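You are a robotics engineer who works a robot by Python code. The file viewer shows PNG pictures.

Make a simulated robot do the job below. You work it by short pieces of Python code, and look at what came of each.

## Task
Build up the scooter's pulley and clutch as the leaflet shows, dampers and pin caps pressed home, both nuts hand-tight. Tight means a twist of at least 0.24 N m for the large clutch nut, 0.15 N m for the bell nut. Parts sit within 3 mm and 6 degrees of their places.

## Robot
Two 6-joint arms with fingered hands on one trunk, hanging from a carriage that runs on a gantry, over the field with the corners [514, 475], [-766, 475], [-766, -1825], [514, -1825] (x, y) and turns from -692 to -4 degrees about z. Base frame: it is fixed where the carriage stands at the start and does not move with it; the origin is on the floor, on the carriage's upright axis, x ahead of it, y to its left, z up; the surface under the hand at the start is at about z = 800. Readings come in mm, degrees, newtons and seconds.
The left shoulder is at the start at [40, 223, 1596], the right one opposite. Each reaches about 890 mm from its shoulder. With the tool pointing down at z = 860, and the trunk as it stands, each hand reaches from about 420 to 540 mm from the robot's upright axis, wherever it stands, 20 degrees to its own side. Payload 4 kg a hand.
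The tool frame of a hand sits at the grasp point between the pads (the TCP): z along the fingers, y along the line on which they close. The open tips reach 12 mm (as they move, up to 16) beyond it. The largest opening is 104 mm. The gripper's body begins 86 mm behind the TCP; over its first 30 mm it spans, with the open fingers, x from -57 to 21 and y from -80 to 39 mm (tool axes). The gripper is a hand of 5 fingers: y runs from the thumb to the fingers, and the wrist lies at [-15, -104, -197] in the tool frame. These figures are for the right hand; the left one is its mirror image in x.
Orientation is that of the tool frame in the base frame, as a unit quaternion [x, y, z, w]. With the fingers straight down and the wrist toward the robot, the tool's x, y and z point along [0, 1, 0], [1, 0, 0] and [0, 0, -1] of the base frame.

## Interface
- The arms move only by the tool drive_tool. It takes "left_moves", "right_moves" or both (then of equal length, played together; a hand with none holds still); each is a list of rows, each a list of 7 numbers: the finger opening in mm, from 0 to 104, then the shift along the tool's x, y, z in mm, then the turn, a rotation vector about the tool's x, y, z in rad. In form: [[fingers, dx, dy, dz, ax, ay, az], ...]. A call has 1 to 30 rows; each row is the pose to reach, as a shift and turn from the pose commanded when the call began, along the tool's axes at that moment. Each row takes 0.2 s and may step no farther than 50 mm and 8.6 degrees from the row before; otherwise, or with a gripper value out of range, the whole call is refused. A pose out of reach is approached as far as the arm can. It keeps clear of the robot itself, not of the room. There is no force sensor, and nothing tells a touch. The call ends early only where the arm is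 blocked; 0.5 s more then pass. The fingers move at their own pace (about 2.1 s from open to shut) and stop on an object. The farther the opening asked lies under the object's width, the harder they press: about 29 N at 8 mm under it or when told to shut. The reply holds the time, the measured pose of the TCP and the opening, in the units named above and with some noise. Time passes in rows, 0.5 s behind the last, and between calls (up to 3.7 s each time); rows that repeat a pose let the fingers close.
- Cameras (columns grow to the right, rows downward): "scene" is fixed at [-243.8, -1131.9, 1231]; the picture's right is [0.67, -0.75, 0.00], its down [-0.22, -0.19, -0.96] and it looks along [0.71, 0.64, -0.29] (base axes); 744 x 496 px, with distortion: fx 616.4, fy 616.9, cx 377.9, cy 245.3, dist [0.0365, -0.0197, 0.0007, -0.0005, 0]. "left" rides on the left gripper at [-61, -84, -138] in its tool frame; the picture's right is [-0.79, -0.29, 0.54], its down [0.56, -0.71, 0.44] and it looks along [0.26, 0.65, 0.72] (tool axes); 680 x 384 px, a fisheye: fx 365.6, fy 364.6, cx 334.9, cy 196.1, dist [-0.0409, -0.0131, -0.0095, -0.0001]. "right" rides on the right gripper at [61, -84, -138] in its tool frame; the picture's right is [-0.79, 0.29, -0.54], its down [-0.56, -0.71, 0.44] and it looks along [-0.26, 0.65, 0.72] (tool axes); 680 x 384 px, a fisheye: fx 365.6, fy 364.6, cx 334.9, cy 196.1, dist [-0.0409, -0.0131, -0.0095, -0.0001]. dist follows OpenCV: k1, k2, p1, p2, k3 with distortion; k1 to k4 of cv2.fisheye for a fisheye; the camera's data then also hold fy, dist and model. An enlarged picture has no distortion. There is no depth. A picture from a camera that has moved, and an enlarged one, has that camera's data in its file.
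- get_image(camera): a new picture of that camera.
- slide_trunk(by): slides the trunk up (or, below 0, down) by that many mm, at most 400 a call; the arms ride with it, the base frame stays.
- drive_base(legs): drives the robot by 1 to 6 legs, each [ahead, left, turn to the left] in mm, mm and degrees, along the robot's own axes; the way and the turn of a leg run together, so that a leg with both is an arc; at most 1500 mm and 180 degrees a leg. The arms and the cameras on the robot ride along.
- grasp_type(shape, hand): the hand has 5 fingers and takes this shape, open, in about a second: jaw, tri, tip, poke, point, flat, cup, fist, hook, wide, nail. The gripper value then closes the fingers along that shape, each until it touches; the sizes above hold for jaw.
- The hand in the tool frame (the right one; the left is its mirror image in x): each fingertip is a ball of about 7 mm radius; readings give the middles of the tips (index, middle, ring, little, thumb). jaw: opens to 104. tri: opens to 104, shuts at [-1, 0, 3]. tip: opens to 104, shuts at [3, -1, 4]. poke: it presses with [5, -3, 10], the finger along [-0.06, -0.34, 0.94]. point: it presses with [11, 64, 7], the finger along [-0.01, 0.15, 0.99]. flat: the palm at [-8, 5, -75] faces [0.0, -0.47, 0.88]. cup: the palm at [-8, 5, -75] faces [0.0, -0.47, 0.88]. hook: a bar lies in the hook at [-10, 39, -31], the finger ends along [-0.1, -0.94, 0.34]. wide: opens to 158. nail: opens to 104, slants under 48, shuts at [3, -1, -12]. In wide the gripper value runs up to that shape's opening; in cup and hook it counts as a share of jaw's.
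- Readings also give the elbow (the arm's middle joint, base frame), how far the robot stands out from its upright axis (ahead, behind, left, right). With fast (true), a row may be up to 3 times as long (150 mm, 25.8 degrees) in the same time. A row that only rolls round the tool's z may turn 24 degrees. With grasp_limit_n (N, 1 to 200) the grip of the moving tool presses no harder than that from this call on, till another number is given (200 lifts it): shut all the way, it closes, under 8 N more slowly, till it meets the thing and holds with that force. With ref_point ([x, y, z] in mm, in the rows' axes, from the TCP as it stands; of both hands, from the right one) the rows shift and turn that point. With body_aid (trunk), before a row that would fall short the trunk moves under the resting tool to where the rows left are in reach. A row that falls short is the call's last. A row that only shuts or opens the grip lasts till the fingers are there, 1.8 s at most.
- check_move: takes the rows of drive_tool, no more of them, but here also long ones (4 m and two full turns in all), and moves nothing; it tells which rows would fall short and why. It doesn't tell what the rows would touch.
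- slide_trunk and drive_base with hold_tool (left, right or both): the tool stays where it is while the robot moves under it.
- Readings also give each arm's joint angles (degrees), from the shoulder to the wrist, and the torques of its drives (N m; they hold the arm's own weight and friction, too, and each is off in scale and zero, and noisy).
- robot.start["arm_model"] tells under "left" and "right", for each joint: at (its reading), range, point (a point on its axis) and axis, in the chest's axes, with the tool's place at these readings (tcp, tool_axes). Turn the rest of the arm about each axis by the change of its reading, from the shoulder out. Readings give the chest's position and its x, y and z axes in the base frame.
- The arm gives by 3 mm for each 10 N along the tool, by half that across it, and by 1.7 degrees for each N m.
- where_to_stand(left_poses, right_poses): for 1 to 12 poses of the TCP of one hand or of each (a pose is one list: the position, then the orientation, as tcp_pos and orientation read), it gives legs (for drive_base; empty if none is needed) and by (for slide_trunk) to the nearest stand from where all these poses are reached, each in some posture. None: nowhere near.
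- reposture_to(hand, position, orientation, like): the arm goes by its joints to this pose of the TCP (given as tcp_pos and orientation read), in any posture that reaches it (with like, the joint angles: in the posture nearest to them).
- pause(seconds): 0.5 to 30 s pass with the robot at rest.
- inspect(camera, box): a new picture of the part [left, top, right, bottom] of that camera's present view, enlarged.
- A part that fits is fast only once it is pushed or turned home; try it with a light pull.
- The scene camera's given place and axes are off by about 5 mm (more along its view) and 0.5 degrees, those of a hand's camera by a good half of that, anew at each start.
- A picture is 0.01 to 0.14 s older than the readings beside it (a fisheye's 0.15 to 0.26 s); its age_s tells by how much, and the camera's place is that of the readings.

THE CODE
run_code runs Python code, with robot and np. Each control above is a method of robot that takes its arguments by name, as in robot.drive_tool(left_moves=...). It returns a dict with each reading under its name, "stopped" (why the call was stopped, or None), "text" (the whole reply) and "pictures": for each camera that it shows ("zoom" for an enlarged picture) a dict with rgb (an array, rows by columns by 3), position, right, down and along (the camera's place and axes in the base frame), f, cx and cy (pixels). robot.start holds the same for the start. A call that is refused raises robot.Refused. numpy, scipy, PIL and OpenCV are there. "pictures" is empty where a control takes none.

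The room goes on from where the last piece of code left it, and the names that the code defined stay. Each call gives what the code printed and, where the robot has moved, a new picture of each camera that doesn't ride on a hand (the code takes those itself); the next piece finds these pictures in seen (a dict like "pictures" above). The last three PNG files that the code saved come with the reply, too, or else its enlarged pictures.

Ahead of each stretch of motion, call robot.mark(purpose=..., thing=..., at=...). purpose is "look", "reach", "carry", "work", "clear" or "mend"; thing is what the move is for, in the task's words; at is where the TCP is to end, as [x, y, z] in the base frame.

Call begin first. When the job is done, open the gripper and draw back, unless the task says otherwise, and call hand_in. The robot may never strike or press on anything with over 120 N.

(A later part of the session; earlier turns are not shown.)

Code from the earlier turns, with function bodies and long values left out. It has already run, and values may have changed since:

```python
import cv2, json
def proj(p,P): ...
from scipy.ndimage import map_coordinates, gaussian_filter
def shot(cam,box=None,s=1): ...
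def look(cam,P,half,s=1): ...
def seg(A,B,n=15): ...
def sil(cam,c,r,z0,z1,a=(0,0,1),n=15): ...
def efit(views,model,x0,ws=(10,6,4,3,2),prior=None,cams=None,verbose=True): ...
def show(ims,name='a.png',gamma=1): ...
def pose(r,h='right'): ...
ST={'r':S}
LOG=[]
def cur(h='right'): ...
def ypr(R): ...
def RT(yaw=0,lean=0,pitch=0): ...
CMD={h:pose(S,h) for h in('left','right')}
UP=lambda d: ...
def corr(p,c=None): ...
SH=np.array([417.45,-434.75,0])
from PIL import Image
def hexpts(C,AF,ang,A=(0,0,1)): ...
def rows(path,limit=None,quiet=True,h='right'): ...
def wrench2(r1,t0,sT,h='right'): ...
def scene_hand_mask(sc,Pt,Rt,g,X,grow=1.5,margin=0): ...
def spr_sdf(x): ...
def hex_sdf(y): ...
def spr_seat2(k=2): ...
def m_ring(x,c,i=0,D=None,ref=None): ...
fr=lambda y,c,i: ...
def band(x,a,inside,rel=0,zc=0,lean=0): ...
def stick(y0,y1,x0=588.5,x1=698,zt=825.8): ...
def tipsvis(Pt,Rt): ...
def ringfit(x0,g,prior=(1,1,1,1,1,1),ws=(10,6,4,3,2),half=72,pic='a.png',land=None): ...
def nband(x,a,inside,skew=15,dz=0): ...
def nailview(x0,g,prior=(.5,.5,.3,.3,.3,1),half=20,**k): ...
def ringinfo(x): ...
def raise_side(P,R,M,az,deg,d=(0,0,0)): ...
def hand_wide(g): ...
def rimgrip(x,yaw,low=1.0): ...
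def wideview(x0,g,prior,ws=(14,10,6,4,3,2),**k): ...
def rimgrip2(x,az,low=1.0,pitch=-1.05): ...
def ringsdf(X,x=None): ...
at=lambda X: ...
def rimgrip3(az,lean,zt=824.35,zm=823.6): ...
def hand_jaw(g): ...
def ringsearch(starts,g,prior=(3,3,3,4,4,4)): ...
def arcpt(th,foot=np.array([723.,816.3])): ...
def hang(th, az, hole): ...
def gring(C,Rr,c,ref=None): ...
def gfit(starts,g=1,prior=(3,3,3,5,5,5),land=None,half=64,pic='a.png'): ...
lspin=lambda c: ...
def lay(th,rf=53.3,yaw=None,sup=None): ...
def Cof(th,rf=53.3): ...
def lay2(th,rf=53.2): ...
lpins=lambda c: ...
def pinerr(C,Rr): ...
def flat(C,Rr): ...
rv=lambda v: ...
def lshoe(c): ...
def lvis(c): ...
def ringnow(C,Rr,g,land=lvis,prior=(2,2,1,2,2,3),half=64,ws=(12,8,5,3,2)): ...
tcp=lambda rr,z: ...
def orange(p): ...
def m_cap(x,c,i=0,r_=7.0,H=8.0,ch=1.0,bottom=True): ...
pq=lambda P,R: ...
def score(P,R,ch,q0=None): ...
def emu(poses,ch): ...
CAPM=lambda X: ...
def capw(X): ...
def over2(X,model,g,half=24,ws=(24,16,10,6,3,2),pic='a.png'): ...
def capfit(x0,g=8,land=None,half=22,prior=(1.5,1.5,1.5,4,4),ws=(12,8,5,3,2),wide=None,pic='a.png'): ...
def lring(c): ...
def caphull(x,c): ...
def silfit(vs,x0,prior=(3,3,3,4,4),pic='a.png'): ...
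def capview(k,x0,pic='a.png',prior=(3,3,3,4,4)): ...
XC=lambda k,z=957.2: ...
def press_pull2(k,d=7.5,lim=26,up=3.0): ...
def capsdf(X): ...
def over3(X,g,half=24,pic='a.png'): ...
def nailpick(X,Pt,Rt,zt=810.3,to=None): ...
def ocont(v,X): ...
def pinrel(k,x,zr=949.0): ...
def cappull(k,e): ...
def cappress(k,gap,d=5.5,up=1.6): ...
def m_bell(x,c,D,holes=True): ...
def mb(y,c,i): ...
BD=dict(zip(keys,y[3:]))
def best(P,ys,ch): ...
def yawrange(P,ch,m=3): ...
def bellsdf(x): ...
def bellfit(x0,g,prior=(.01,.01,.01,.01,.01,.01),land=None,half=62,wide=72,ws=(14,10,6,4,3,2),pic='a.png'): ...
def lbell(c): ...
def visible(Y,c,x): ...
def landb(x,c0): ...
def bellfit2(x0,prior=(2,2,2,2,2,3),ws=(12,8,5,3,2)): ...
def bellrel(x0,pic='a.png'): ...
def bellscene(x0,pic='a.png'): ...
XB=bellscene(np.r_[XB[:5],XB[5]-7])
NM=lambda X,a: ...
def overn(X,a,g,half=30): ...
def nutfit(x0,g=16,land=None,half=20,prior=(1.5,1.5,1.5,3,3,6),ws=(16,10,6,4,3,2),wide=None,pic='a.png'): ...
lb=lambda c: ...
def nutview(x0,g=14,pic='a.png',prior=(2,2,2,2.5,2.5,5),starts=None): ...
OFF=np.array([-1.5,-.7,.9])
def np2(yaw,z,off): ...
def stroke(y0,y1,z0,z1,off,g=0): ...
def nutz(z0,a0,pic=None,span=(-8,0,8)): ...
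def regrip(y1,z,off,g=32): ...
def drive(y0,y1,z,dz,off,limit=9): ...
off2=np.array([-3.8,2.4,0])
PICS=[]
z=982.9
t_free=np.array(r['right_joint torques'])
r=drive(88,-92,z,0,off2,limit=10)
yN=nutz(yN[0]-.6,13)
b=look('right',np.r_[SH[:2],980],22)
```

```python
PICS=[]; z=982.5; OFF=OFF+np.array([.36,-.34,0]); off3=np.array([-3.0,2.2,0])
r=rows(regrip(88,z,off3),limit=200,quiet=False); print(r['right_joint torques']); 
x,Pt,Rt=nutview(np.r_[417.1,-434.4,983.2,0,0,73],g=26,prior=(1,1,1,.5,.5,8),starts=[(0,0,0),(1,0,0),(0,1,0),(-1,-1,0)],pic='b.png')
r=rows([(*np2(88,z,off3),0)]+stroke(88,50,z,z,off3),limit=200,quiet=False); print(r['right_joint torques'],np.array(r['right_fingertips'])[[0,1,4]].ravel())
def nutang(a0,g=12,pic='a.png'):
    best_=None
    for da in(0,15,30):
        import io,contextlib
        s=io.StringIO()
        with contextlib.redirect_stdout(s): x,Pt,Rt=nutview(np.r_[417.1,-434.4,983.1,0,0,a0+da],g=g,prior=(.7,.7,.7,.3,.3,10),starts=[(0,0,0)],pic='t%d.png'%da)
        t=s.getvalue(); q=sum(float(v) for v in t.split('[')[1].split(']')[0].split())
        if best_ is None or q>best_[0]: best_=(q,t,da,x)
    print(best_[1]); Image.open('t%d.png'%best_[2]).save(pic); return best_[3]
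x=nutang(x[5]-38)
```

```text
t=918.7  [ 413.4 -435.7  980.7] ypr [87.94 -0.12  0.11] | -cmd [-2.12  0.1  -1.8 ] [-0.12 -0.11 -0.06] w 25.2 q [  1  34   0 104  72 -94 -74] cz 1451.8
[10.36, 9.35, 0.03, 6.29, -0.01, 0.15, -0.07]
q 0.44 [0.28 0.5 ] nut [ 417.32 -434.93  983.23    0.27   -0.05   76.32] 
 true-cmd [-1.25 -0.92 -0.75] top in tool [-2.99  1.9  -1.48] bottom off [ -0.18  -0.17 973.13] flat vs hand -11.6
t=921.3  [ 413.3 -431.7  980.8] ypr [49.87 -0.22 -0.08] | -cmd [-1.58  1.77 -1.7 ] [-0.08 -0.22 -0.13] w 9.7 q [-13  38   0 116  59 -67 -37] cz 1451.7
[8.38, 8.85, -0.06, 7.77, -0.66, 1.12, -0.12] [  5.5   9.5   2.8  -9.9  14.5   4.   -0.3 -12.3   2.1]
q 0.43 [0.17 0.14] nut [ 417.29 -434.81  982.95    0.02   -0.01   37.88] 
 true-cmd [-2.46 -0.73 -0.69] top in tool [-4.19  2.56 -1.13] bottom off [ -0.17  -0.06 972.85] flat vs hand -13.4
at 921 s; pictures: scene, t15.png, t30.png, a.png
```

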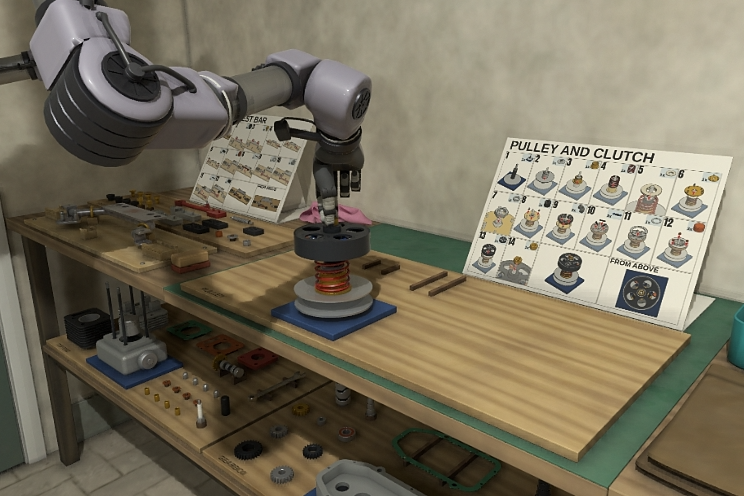

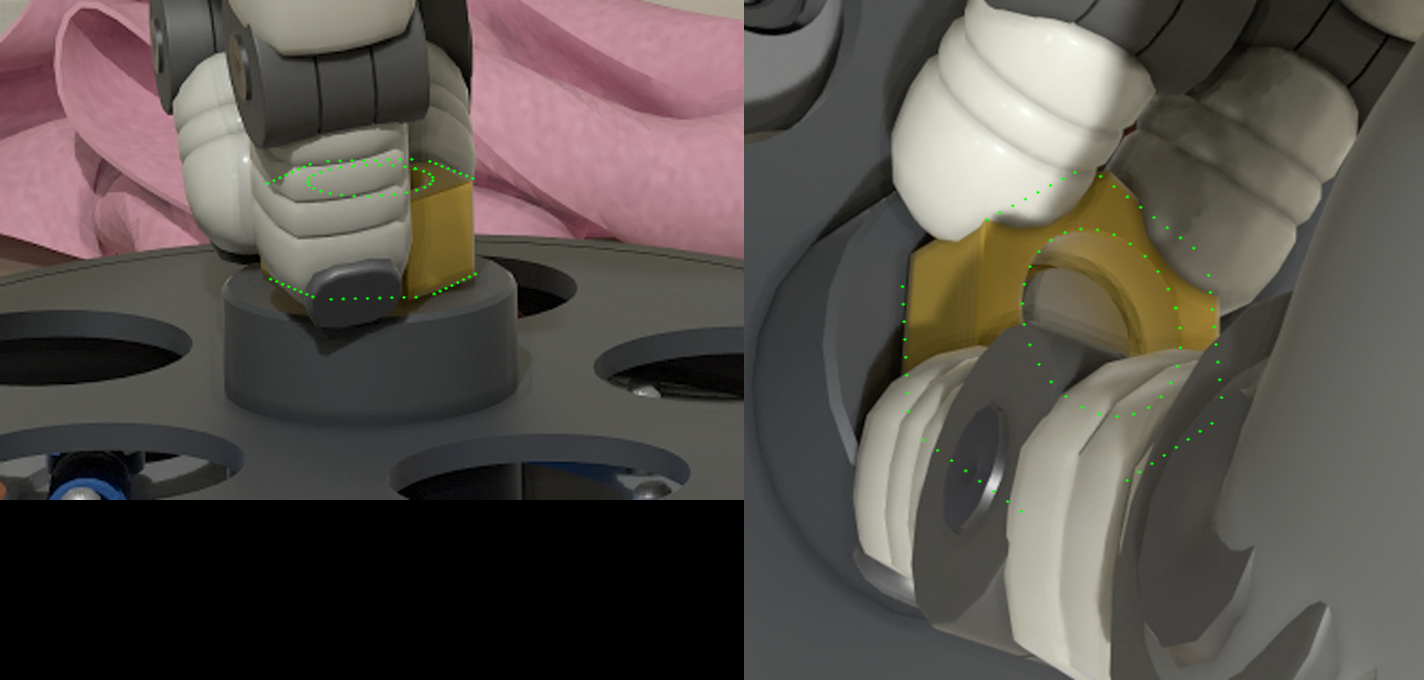

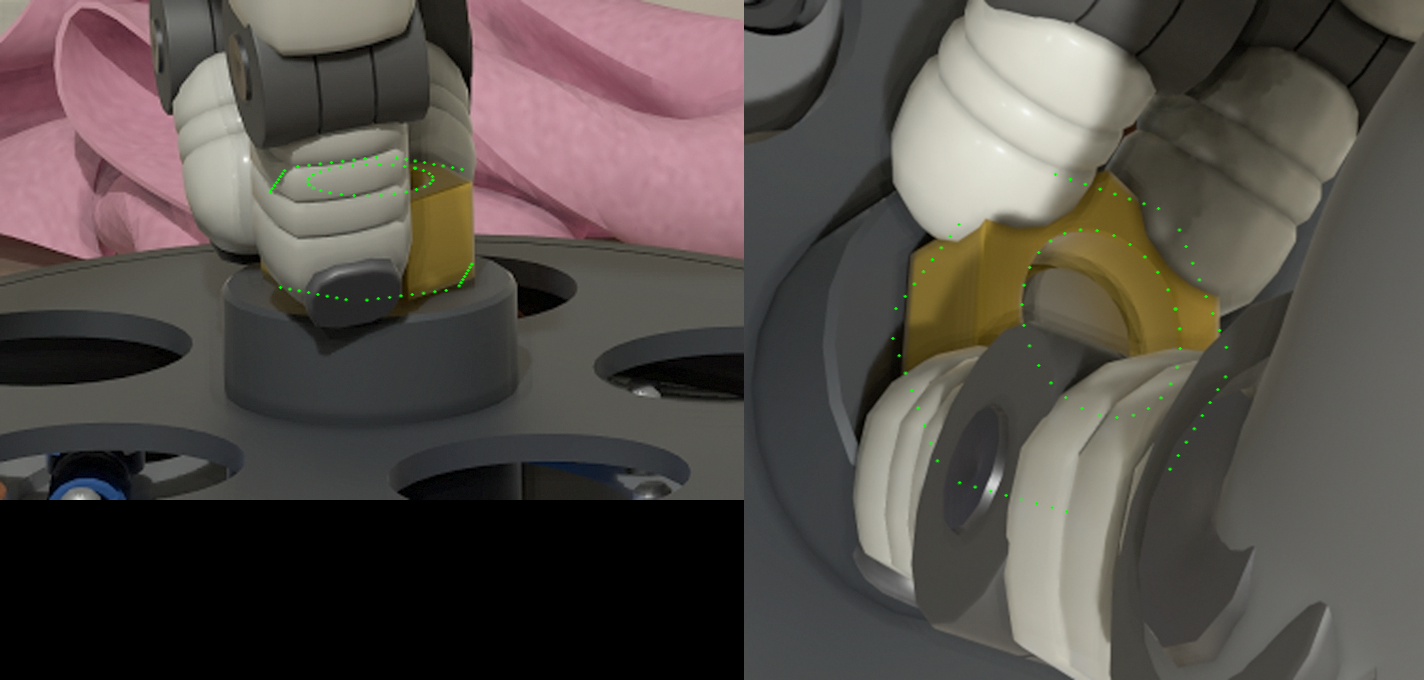

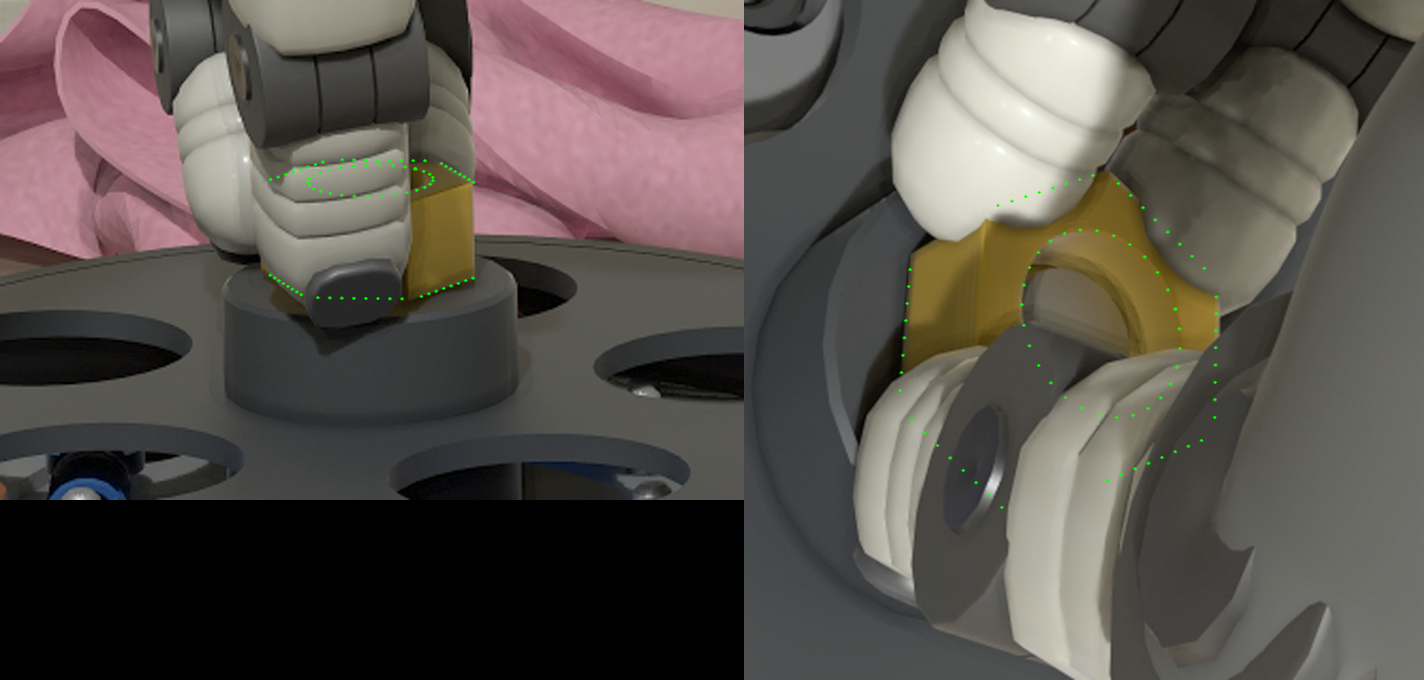

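```python
def nutang(a0,g=12,das=(0,10,20)):
    import io,contextlib,os; best_=None
    for da in das:
        s=io.StringIO()
        with contextlib.redirect_stdout(s): x,Pt,Rt=nutview(np.r_[417.2,-434.7,983.0,0,0,a0+da],g=g,prior=(.7,.7,.5,.3,.3,10),starts=[(0,0,0),(.8,.8,0),(-.8,-.8,0)],pic='a.png')
        t=s.getvalue(); q=sum(float(v) for v in t.split('[')[1].split(']')[0].split())
        if best_ is None or q>best_[0]: best_=(q,t,np.array(Image.open('a.png')),x)
    print(best_[1]); Image.fromarray(best_[2]).save('a.png'); return best_[3]
def bellang():
    global XB
    sc=look('scene',XB[:3]+UP(-22),50); P,R=cur(); sc['mask']=scene_hand_mask(sc,P+OFF,R,14,XB[:3],2,60)
    XB=efit([sc],lambda y,c,i:m_bell(y,c,BD),XB,prior=(.3,.3,.3,.2,.2,10),ws=(16,10,6,4,3,2)); return XB[5]
bellang()
def tstep(y1,z=982.5,off=off3):
    y0=ypr(CMD['right'][1])[0]; r=rows(stroke(y0,y1,z,z,off),limit=200,quiet=False); print(r['right_joint torques'],np.array(r['right_fingertips'])[[0,1,4]].ravel()); bellang(); return nutang(y1-13)
x=tstep(15)
```

```text
fit [ 416.63 -434.81  972.87    0.05    0.07  107.63] ['81% in, med 0.23']
t=922.8  [ 414.4 -430.7  981.7] ypr [15.11  0.12 -0.34] | -cmd [-1.29  0.68 -0.8 ] [ 0.2  -0.3   0.11] w 9.8 q [-18  26   0 122  26 -64  -2] cz 1451.8
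[4.76, 6.64, -0.03, 7.32, -0.62, 0.35, -0.09] [  5.5   9.5   2.8  -9.4  15.3   4.6  -0.3 -12.3   2.1]
fit [ 416.69 -434.93  972.76    0.04    0.06  107.48] ['77% in, med 0.18']
q 0.45 [0.35 0.12] nut [ 416.9  -434.68  982.76    0.04    0.02    3.76] 
 true-cmd [-2.53  0.48 -0.82] top in tool [-4.63  2.61 -1.11] bottom off [ -0.55   0.06 972.66] flat vs hand -11.6
at 926 s; pictures: scene, a.png
```

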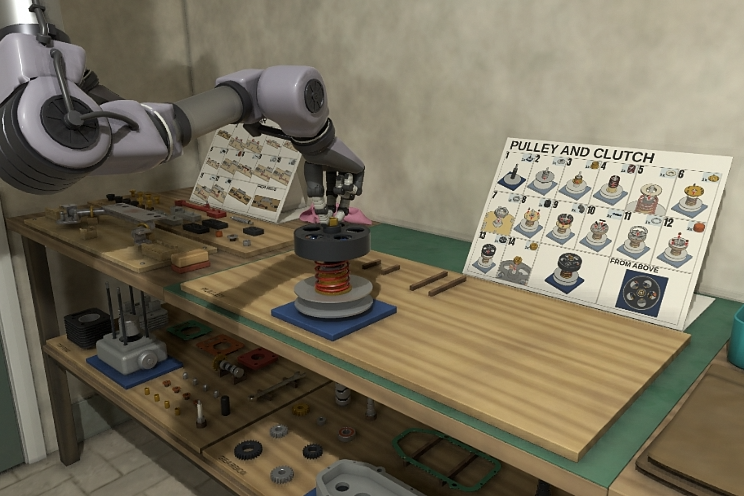

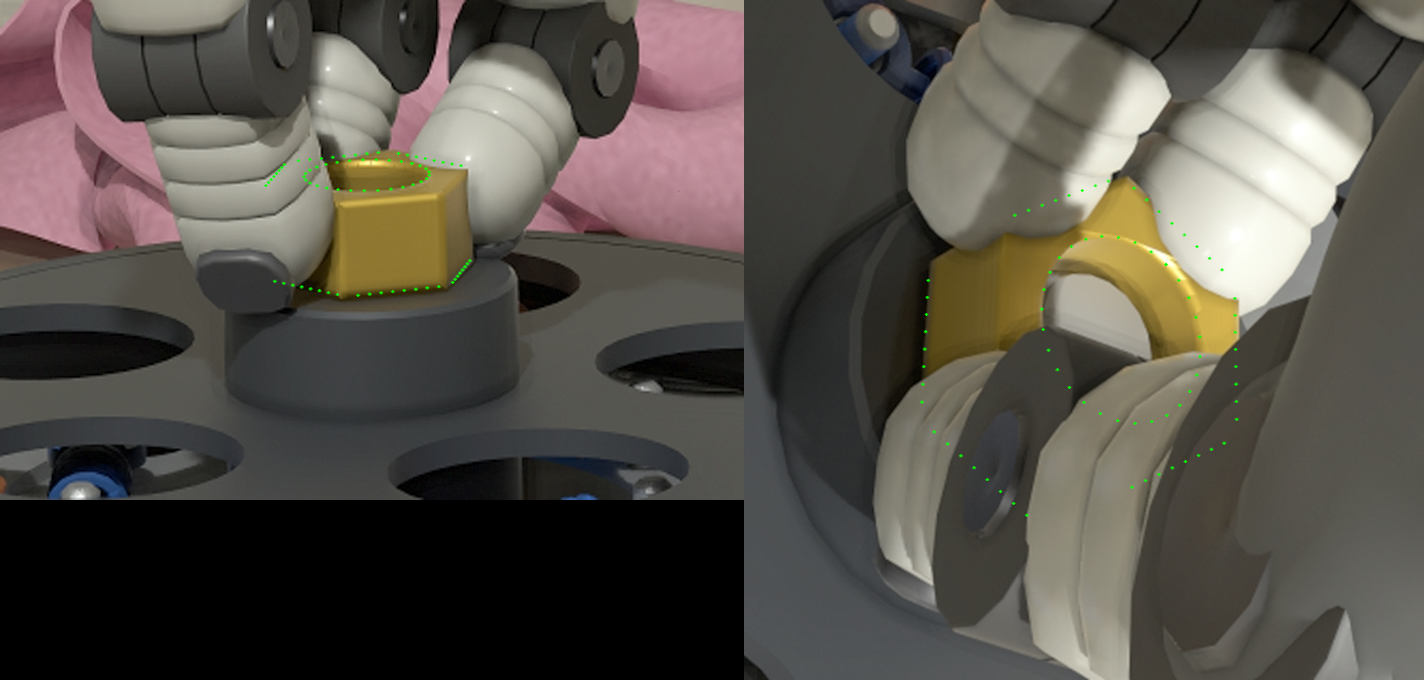

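```python
x=tstep(-20)
```

```text
t=927.2  [ 417.4 -429.9  980.6] ypr [-20.04   0.06  -0.32] | -cmd [-0.15  0.24 -1.9 ] [-0.06 -0.32 -0.04] w 9.6 q [-15   6   0 120  -8 -70  24] cz 1451.8
[5.33, 2.47, -0.11, 7.77, -0.97, 0.28, -0.02] [  5.5   9.5   2.8  -9.7  13.4   2.6   1.7 -10.9   2.6]
fit [ 416.28 -434.68  972.61    0.03    0.05  107.21] ['78% in, med 0.24']
q 0.45 [0.47 0.14] nut [ 416.23 -434.29  982.75   -0.03    0.04  -35.26] 
 true-cmd [-1.89  1.07 -1.08] top in tool [-4.7   2.33 -1.33] bottom off [ -1.21   0.46 972.65] flat vs hand -15.3
at 949 s; pictures: scene, a.png
```

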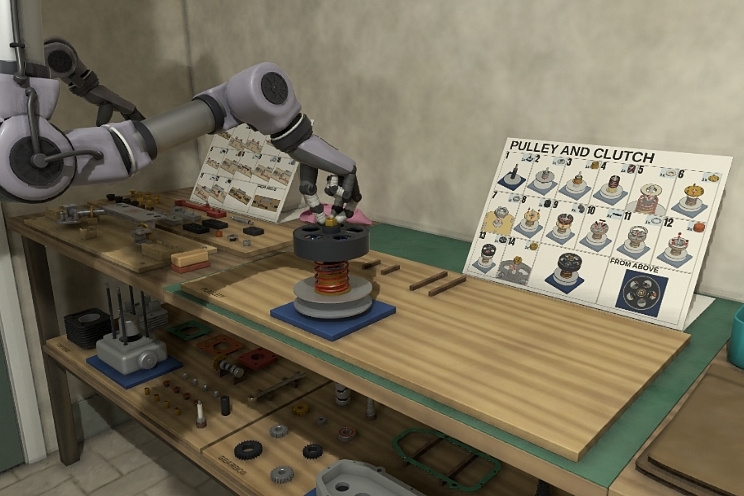

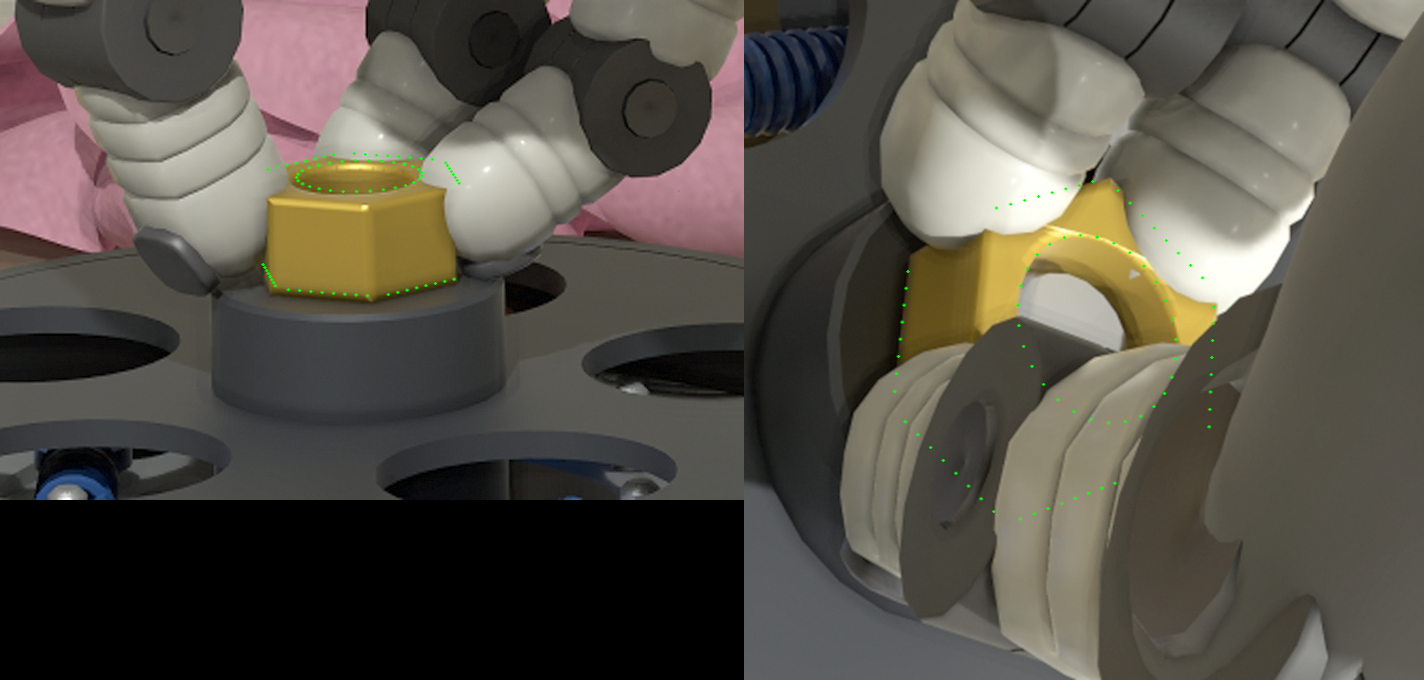

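```python
AXc=np.array([416.3,-434.3,0]); off4=np.array([-4.5,2.4,0]); OFF4=np.array([-1.8,.9,0])
def np2(yaw,z,off): R=RT(yaw); return np.r_[(AXc-OFF4-R@off)[:2],z],R
def quick(a0):
    sc=look('scene',np.r_[AXc[:2],977],14); b=look('right',np.r_[AXc[:2],979],20); show([sc,b],'a.png',.75); return sc,b
def tstep(y1,z=982.5,off=off4):
    y0=ypr(CMD['right'][1])[0]; r=rows(stroke(y0,y1,z,z,off),limit=200,quiet=False); print(r['right_joint torques'],np.array(r['right_fingertips'])[[0,1,4]].ravel()); return quick(0)
sc,b=tstep(-55)
```

```text
t=954.3  [ 419.  -430.3  980.9] ypr [-55.45  -0.03  -0.11] | -cmd [-1.41  0.35 -1.6 ] [-0.11 -0.03 -0.45] w 9.8 q [ -8  -5   0 111 -35 -80  52] cz 1451.8
[7.71, 0.16, 0.03, 8.58, -1.83, 0.18, -0.15] [  6.    9.4   2.4  -9.9  14.3   2.   -0.8 -11.5   2.3]
at 955 s; pictures: scene, a.png
```

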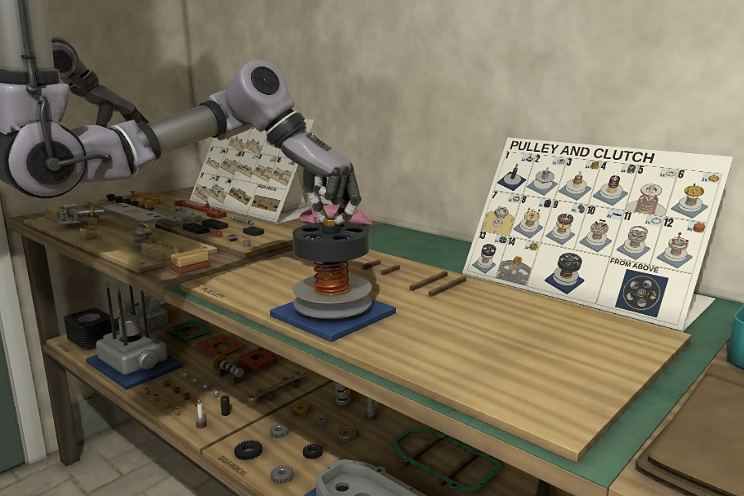

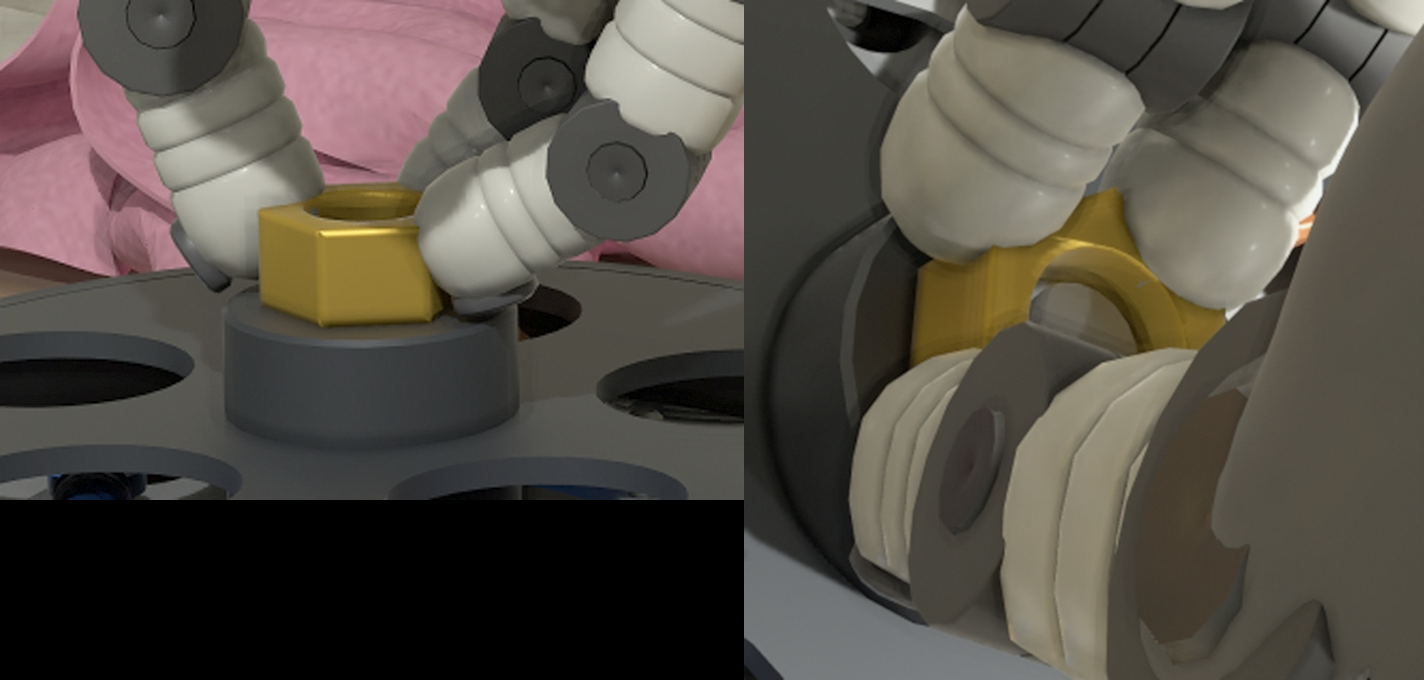

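```python
sc,b=tstep(-92)
```

```text
t=960.1  [ 420.6 -432.6  980.9] ypr [-92.18   0.24  -0.34] | -cmd [-2.08  0.36 -1.6 ] [-0.35 -0.22 -0.18] w 9.8 q [  2  -8   0  99 -46 -99  84] cz 1451.8
[11.93, -0.34, -0.12, 7.78, -1.56, 0.17, -0.02] [  6.3   8.6   2.9 -10.4  15.5   2.1  -2.1 -11.5   1.9]
at 961 s; pictures: scene, a.png
```

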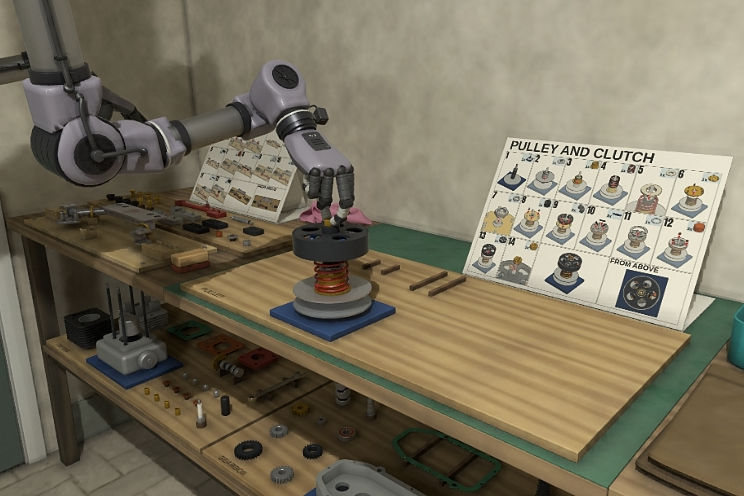

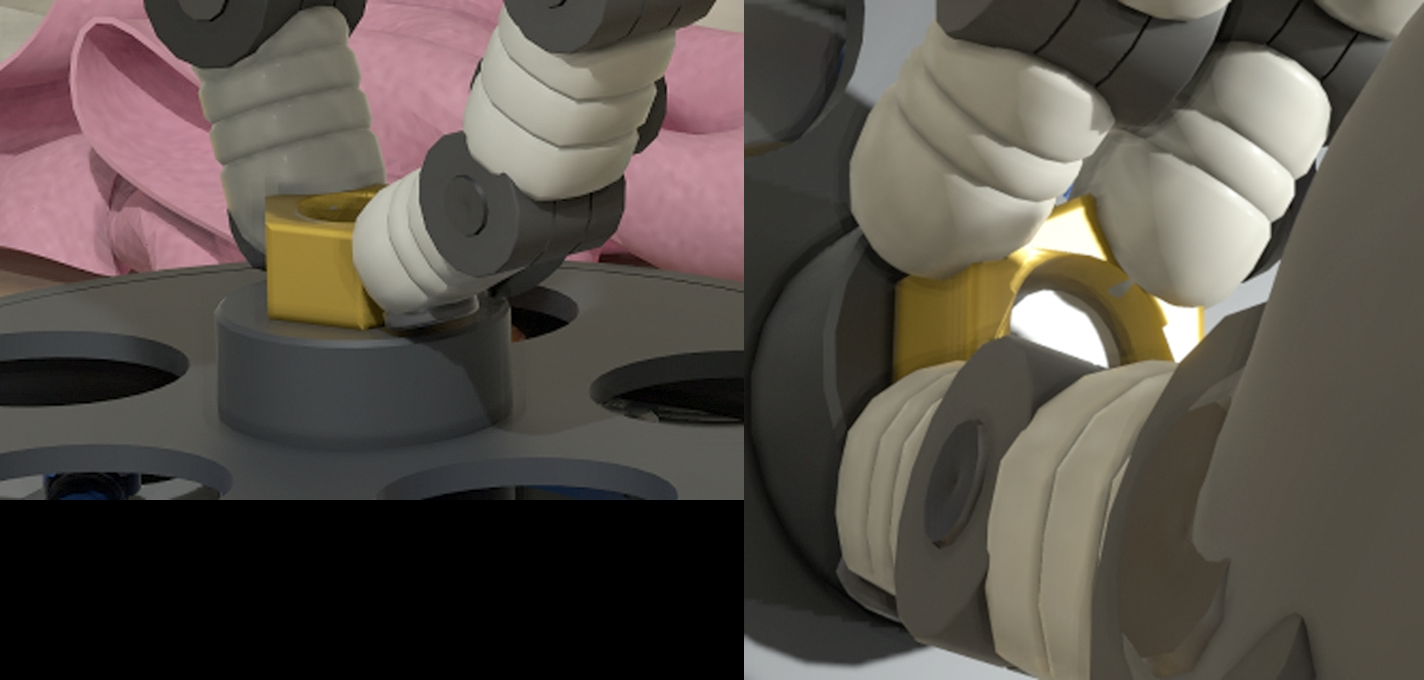

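```python
AXc=np.array([415.8,-433.8,0])
def regrip(y1,z,off,g=32,gl=26):
    P,R=CMD['right']; y0=ypr(R)[0]; Pa=np.r_[(AXc-OFF4)[:2],z+.5]; ys=np.linspace(y0+7,y1-7,int(np.ceil((y1-y0-14)/23.5))+1)
    return [(P,R,g)]+[(Pa,RT(y),g) for y in ys]+[(*np2(y1,z,off),gl)]
r=rows(regrip(88,982.5,np.array([-3.,2.,0]),gl=29),limit=200,quiet=False); print(r['right_joint torques'])
XB[:2]=AXc[:2]; sc=look('scene',XB[:3]+UP(-22),50); P,R=cur(); sc['mask']=scene_hand_mask(sc,P+OFF4,R,29,XB[:3],2,60)
XB=efit([sc],lambda y,c,i:m_bell(y,c,BD),XB,prior=(1.5,1.5,.5,1,1,10),ws=(16,10,6,4,3,2))
s1=look('scene',np.r_[AXc[:2],977],12); s2=shot('scene',[262,265,406,345]); show([s1,s2],'a.png',.75); print(ST['r']['clock'])
```

```text
t=968.2  [ 413.2 -436.7  981.8] ypr [87.82 -0.23 -0.  ] | -cmd [-1.33 -0.11 -0.7 ] [-0.   -0.23 -0.18] w 29.1 q [  1  35   0 104  72 -94 -74] cz 1451.8
[9.56, 9.74, -0.37, 6.22, -0.04, 0.19, -0.15]
fit [ 414.46 -433.58  972.72    0.03    0.07  105.58] ['78% in, med 0.19']
968.2
at 968 s; pictures: scene, a.png
```

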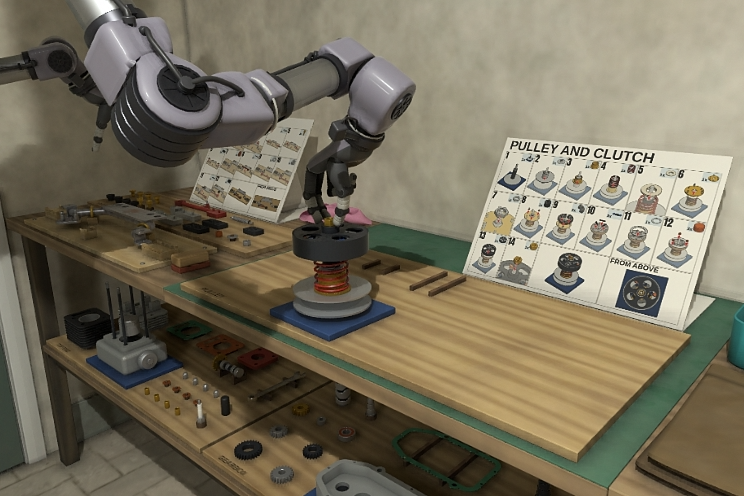

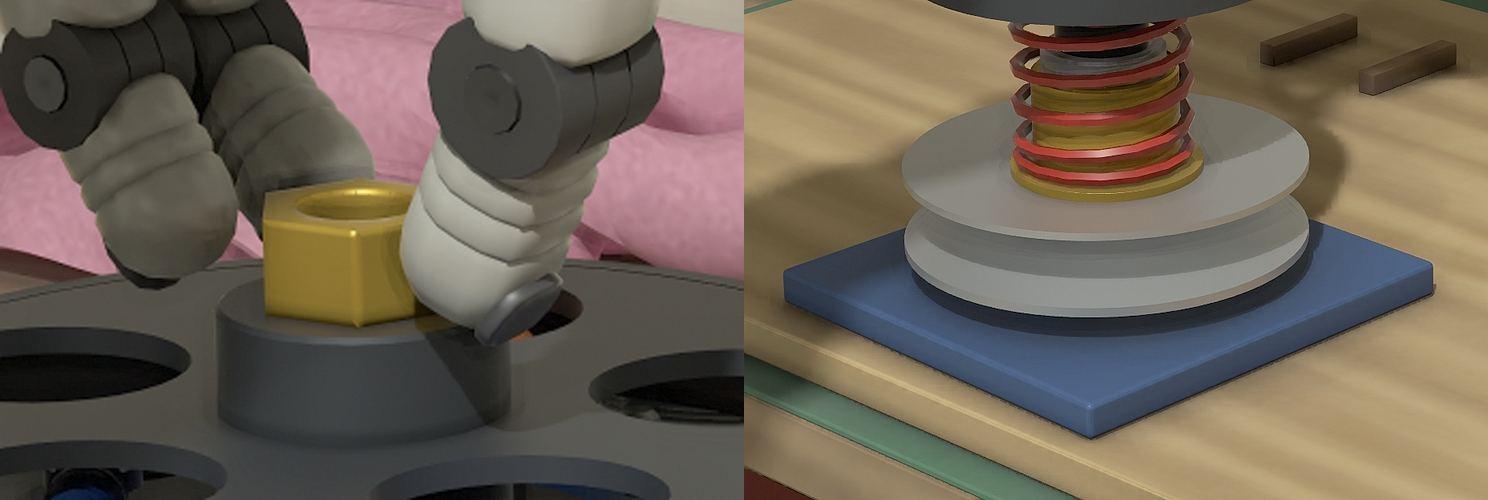

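```python
x,Pt,Rt=nutview(np.r_[XB[:2],982.6,0,0,74],g=29,prior=(1,1,1,.3,.3,8),starts=[(0,0,0),(1,1,0),(-1,-1,0)])
L=[l for l in LOG if l.get('clock',0)>855 and abs(ypr(pose(l,'right')[1])[0]+92)<1.5]
t0=np.array(L[0]['right_joint torques'])
for l in L: print(l['clock'],l['right_joint torques'],wrench2(l,t0,[.4,.4,.3,.15,.15,.04])[0].round(2))
print(wrench2(l,t0,[.4,.4,.3,.15,.15,.04])[1])
```

```text
q 0.47 [0.56 0.64] nut [ 414.67 -433.34  982.45    0.04    0.07   74.62] 
 true-cmd [-1.98 -0.71 -0.49] top in tool [-1.97  4.04 -0.46] bottom off [ -2.78   1.4  972.35] flat vs hand -13.2
857.2 [9.68, -2.53, 0.0, 7.14, -0.94, -0.2, -0.11] [0. 0. 0. 0. 0. 0.]
867.3 [8.6, -2.6, 0.29, 6.68, -1.19, -0.99, -0.25] [ 3.28 -0.23 -0.64  0.02 -0.05  0.01]
876.6 [8.42, -1.89, -0.13, 6.97, -1.25, -1.29, -0.26] [ 4.36  0.56 -1.3  -0.04 -0.06  0.03]
886.1 [9.79, -1.47, 0.0, 7.05, -1.35, -0.69, -0.15] [ 1.5   1.6  -1.05 -0.02 -0.08  0.05]
895.4 [10.11, -1.59, 0.01, 7.23, -1.34, -0.65, -0.14] [ 1.26  1.18 -1.58 -0.03 -0.08  0.05]
904.9 [9.14, -0.98, -0.21, 6.97, -1.5, -0.95, -0.23] [ 2.88  2.53 -1.05 -0.03 -0.08 -0.01]
914.9 [10.62, -1.71, -0.38, 7.26, -1.35, -0.29, -0.15] [-0.02  1.2  -1.45  0.   -0.08 -0.02]
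960.1 [11.93, -0.34, -0.12, 7.78, -1.56, 0.17, -0.02] [-2.32  3.57 -1.76 -0.04 -0.09  0.01]
[0.74 0.86 0.81 0.11 0.11 0.08]
at 968 s; pictures: a.png
```

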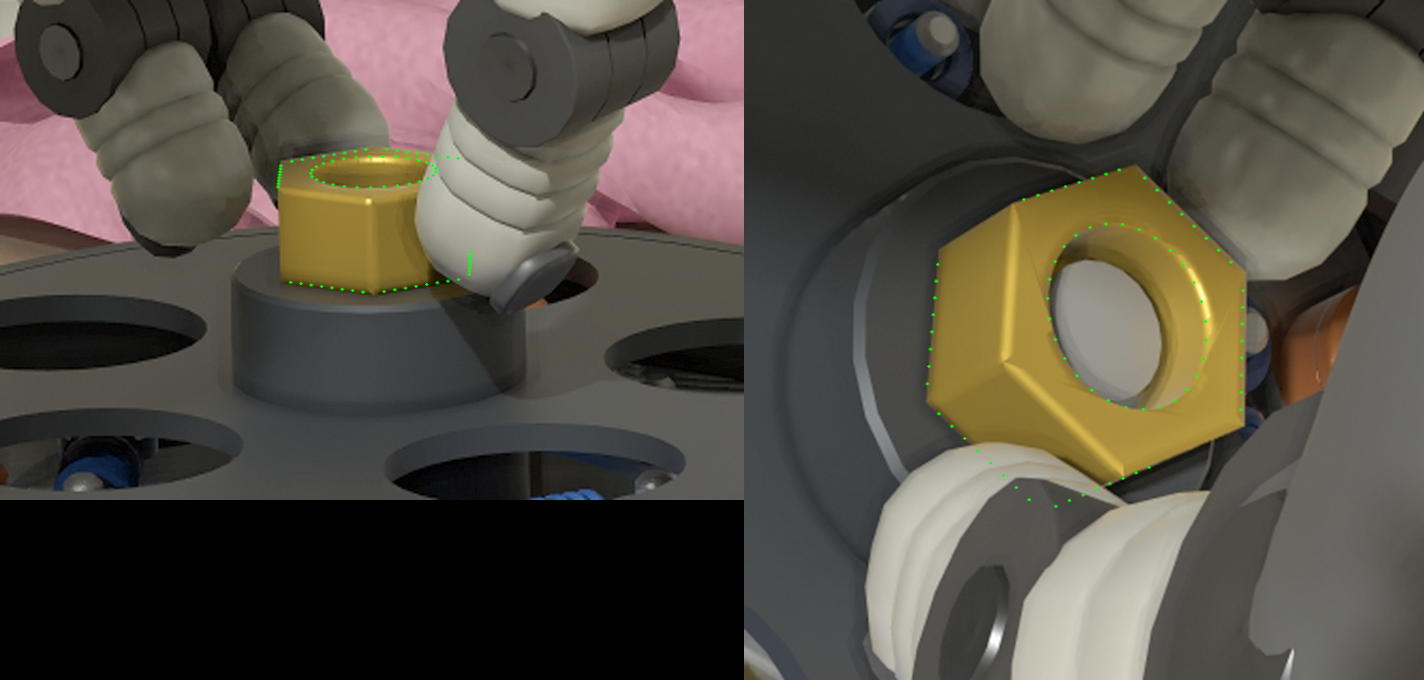

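```python
AXc=np.r_[x[:2],0]; off4=np.array([-4.0,2.4,0])
def OFFy(y): ys=[-92,-20,15,50,88]; return np.array([np.interp(y,ys,[-1.6,-1.9,-2.5,-2.4,-2.0]),np.interp(y,ys,[.1,1.1,.5,-.6,-.7]),0])
def np2(yaw,z,off): R=RT(yaw); return np.r_[(AXc-OFFy(yaw)-R@off)[:2],z],R
def quick(a0=0):
    sc=look('scene',np.r_[AXc[:2],977],14); b=look('right',np.r_[AXc[:2],979],20); show([sc,b],'a.png',.75); return sc,b
z=982.1; robot.mark(purpose='work',thing='bell nut',at=[float(v) for v in np2(38,z,off4)[0]])
r=rows([(*np2(88,z,off4),24),(*np2(88,z,off4),0)]+stroke(88,38,z,z,off4),limit=200,quiet=False); print(r['right_joint torques'],np.array(r['right_fingertips'])[[0,1,4]].ravel()); sc,b=quick()
```

```text
t=971.1  [ 410.5 -430.   980.4] ypr [38.15  0.1   0.05] | -cmd [-2.25  1.45 -1.7 ] [0.05 0.1  0.15] w 9.5 q [-16  36   0 120  49 -64 -24] cz 1451.8
[8.42, 9.46, -0.03, 6.25, -1.8, 1.21, -0.09] [  5.9   5.6   2.6  -9.5  15.8   4.3  -4.2 -13.1   1.9]
at 971 s; pictures: scene, a.png
```

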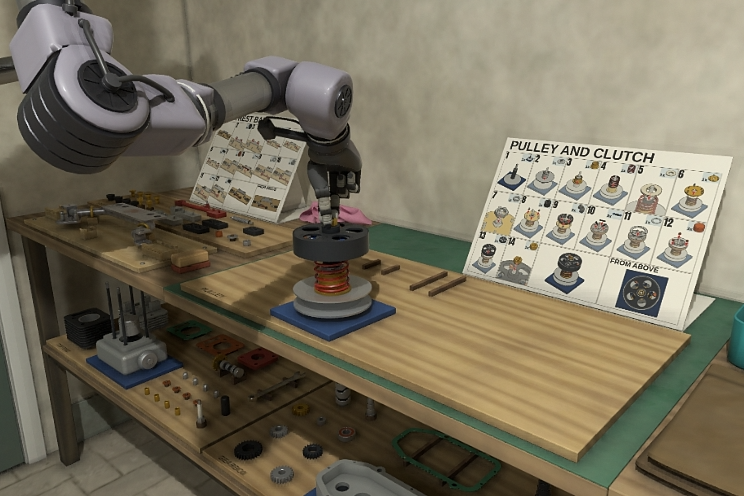

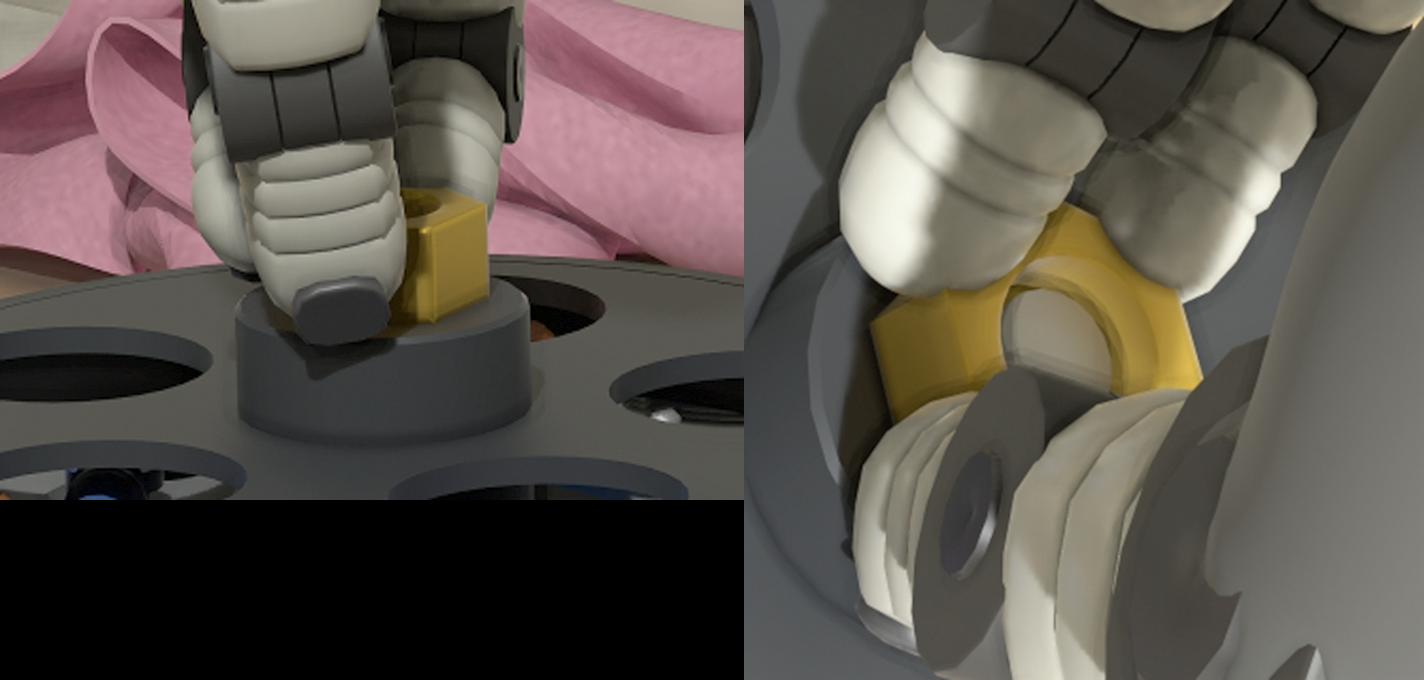

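```python
TS=[(sc,b)]
r=rows(stroke(38,16,z,z,off4+[-1,0,0]),limit=200,quiet=False); print(r['right_joint torques'],np.array(r['right_fingertips'])[[0,1,4]].ravel()); sc,b=quick(); TS.append((sc,b))
def nutang_s(sc,a0,zt=982.35,xy=None):
    sc=dict(sc); I=cv2.GaussianBlur(sc['rgb'].astype(np.float32),(0,0),1); m=((I[...,2]<.5*I[...,1])&(I[...,1]>.62*I[...,0])&(I[...,0]>50)).astype(np.uint8); c=corr(sc)
    hub=efit([sc],lambda y,c,i:sil(c,np.r_[AXc[:2]+y[0]*np.array([.727,-.687]),972.3],14.7,-10,-1.5,n=12),[0.],(20,10,5,2),verbose=False); C=np.r_[AXc[:2]+hub[0]*np.array([.727,-.687]),zt]
    inner=cv2.erode(m,np.ones((5,5),np.uint8))>0; G=np.linalg.norm(np.gradient(I,axis=1),axis=2); res=[]
    for a in np.arange(a0-30,a0+30,.5):
        K=hexpts(C,19.05,a); s_=0
        for k in range(6):
            if (c['position']-K[k])@(K[k]-C)/np.linalg.norm(c['position']-K[k])>3:
                U=proj(c,seg(K[k]-UP(1.5),K[k]-UP(8.5),16)); ok=map_coordinates(inner.astype(float),U.T[::-1],order=0)>0; s_+=(map_coordinates(cv2.GaussianBlur(G,(0,0),1.5),U.T[::-1],order=1)*ok).sum()
        res.append((s_,a))
    return max(res)[1],hub[0]
print([nutang_s(s,40) for s,_ in TS])
```

```text
t=972.5  [ 416.4 -424.   983.8] ypr [15.78  0.14 -0.76] | -cmd [2.92 5.67 1.7 ] [ 0.34 -0.69 -0.22] w 5.4 q [-18  25   0 122  26 -64  -3] cz 1451.5
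[2.24, 9.5, 0.07, 5.0, -3.4, -1.41, -0.51] [ 6.3  7.9  3.2 -9.9 10.4  2.5  3.9  4.  -2.9]
[(np.float64(36.0), np.float64(0.37283842550737223)), (np.float64(34.5), np.float64(0.9530144077293866))]
at 972 s; pictures: scene, a.png
```

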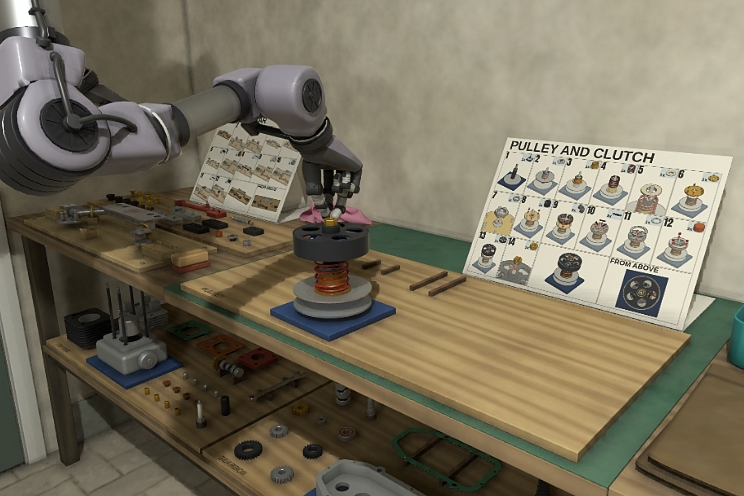

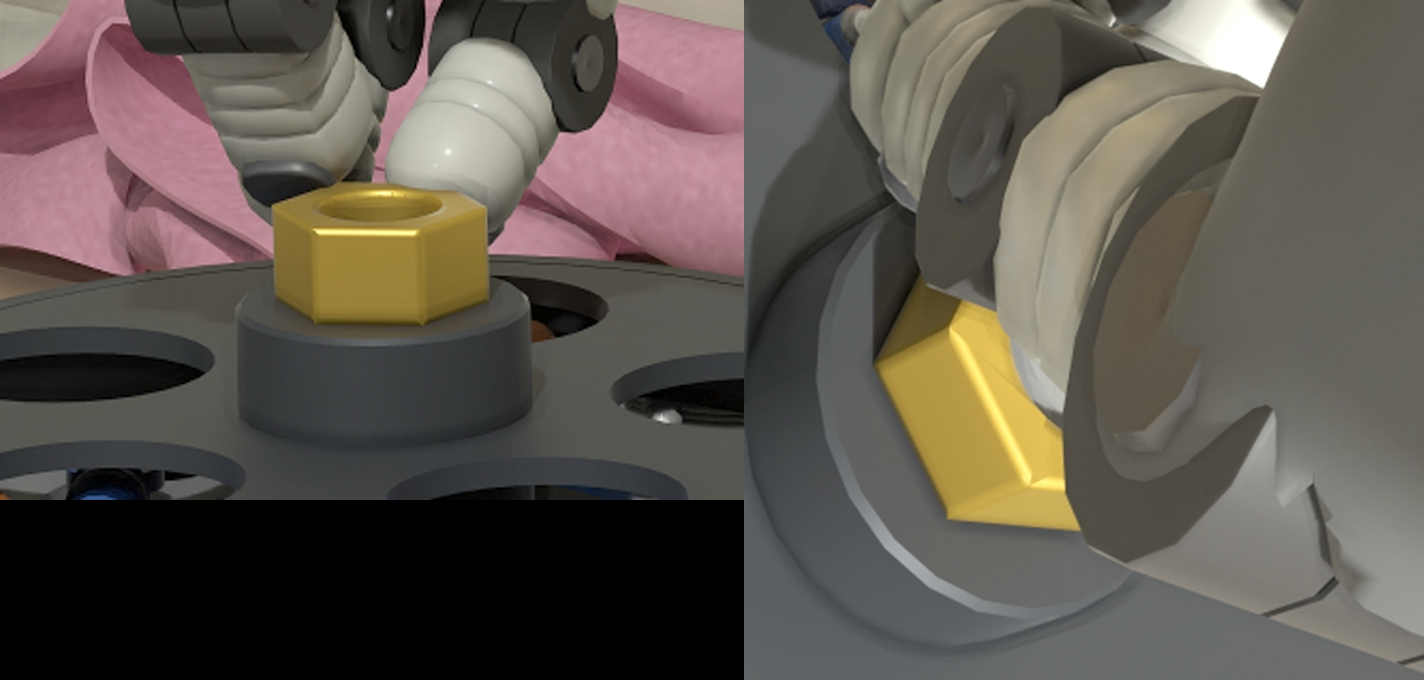

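```python
P,R=CMD['right']; Pn=np.r_[(AXc-OFFy(16))[:2],P[2]+9]
robot.mark(purpose='mend',thing='bell nut',at=[float(v) for v in Pn])
r=rows([(P+UP(3),R,20),(Pn,R,36),(Pn,R,36),(Pn,R,36)],limit=200,quiet=False); print(r['right_joint torques'],np.array(r['right_fingertips'])[[0,1,4]].ravel())
sc=look('scene',XB[:3]+UP(-22),50); P,R=cur(); sc['mask']=scene_hand_mask(sc,P+OFF4,R,36,XB[:3],2,60)
XB=efit([sc],lambda y,c,i:m_bell(y,c,BD),XB,prior=(1.5,1.5,.5,1,1,10),ws=(16,10,6,4,3,2))
x,Pt,Rt=nutview(np.r_[XB[:2],982.4,0,0,35],g=34,prior=(1,1,1,.3,.3,8),starts=[(0,0,0),(1,1,0),(-1,-1,0)]); print(ST['r']['clock'])
```

```text
t=973.8  [ 414.9 -434.5  990.3] ypr [15.69 -0.5  -0.09] | -cmd [-2.27 -0.69 -0.8 ] [-0.46 -0.23 -0.31] w 34.4 q [-18  27   0 123  27 -65  -1] cz 1452.9
[5.77, 6.16, -0.01, 7.47, -0.97, 0.58, -0.14] [  7.9  25.4   3.5 -10.1  25.1   4.4   0.4 -27.5   3.5]
fit [ 414.59 -434.25  972.76    0.05    0.06  105.1 ] ['86% in, med 0.19']
q 0.57 [0.46 0.68] nut [ 414.61 -433.93  982.68    0.04    0.03   36.99] 
 true-cmd [-2.91 -0.8  -0.61] top in tool [0.62 0.54 7.8 ] bottom off [ -2.85   0.81 972.58] flat vs hand 21.3
973.8
at 974 s; pictures: scene, a.png
```

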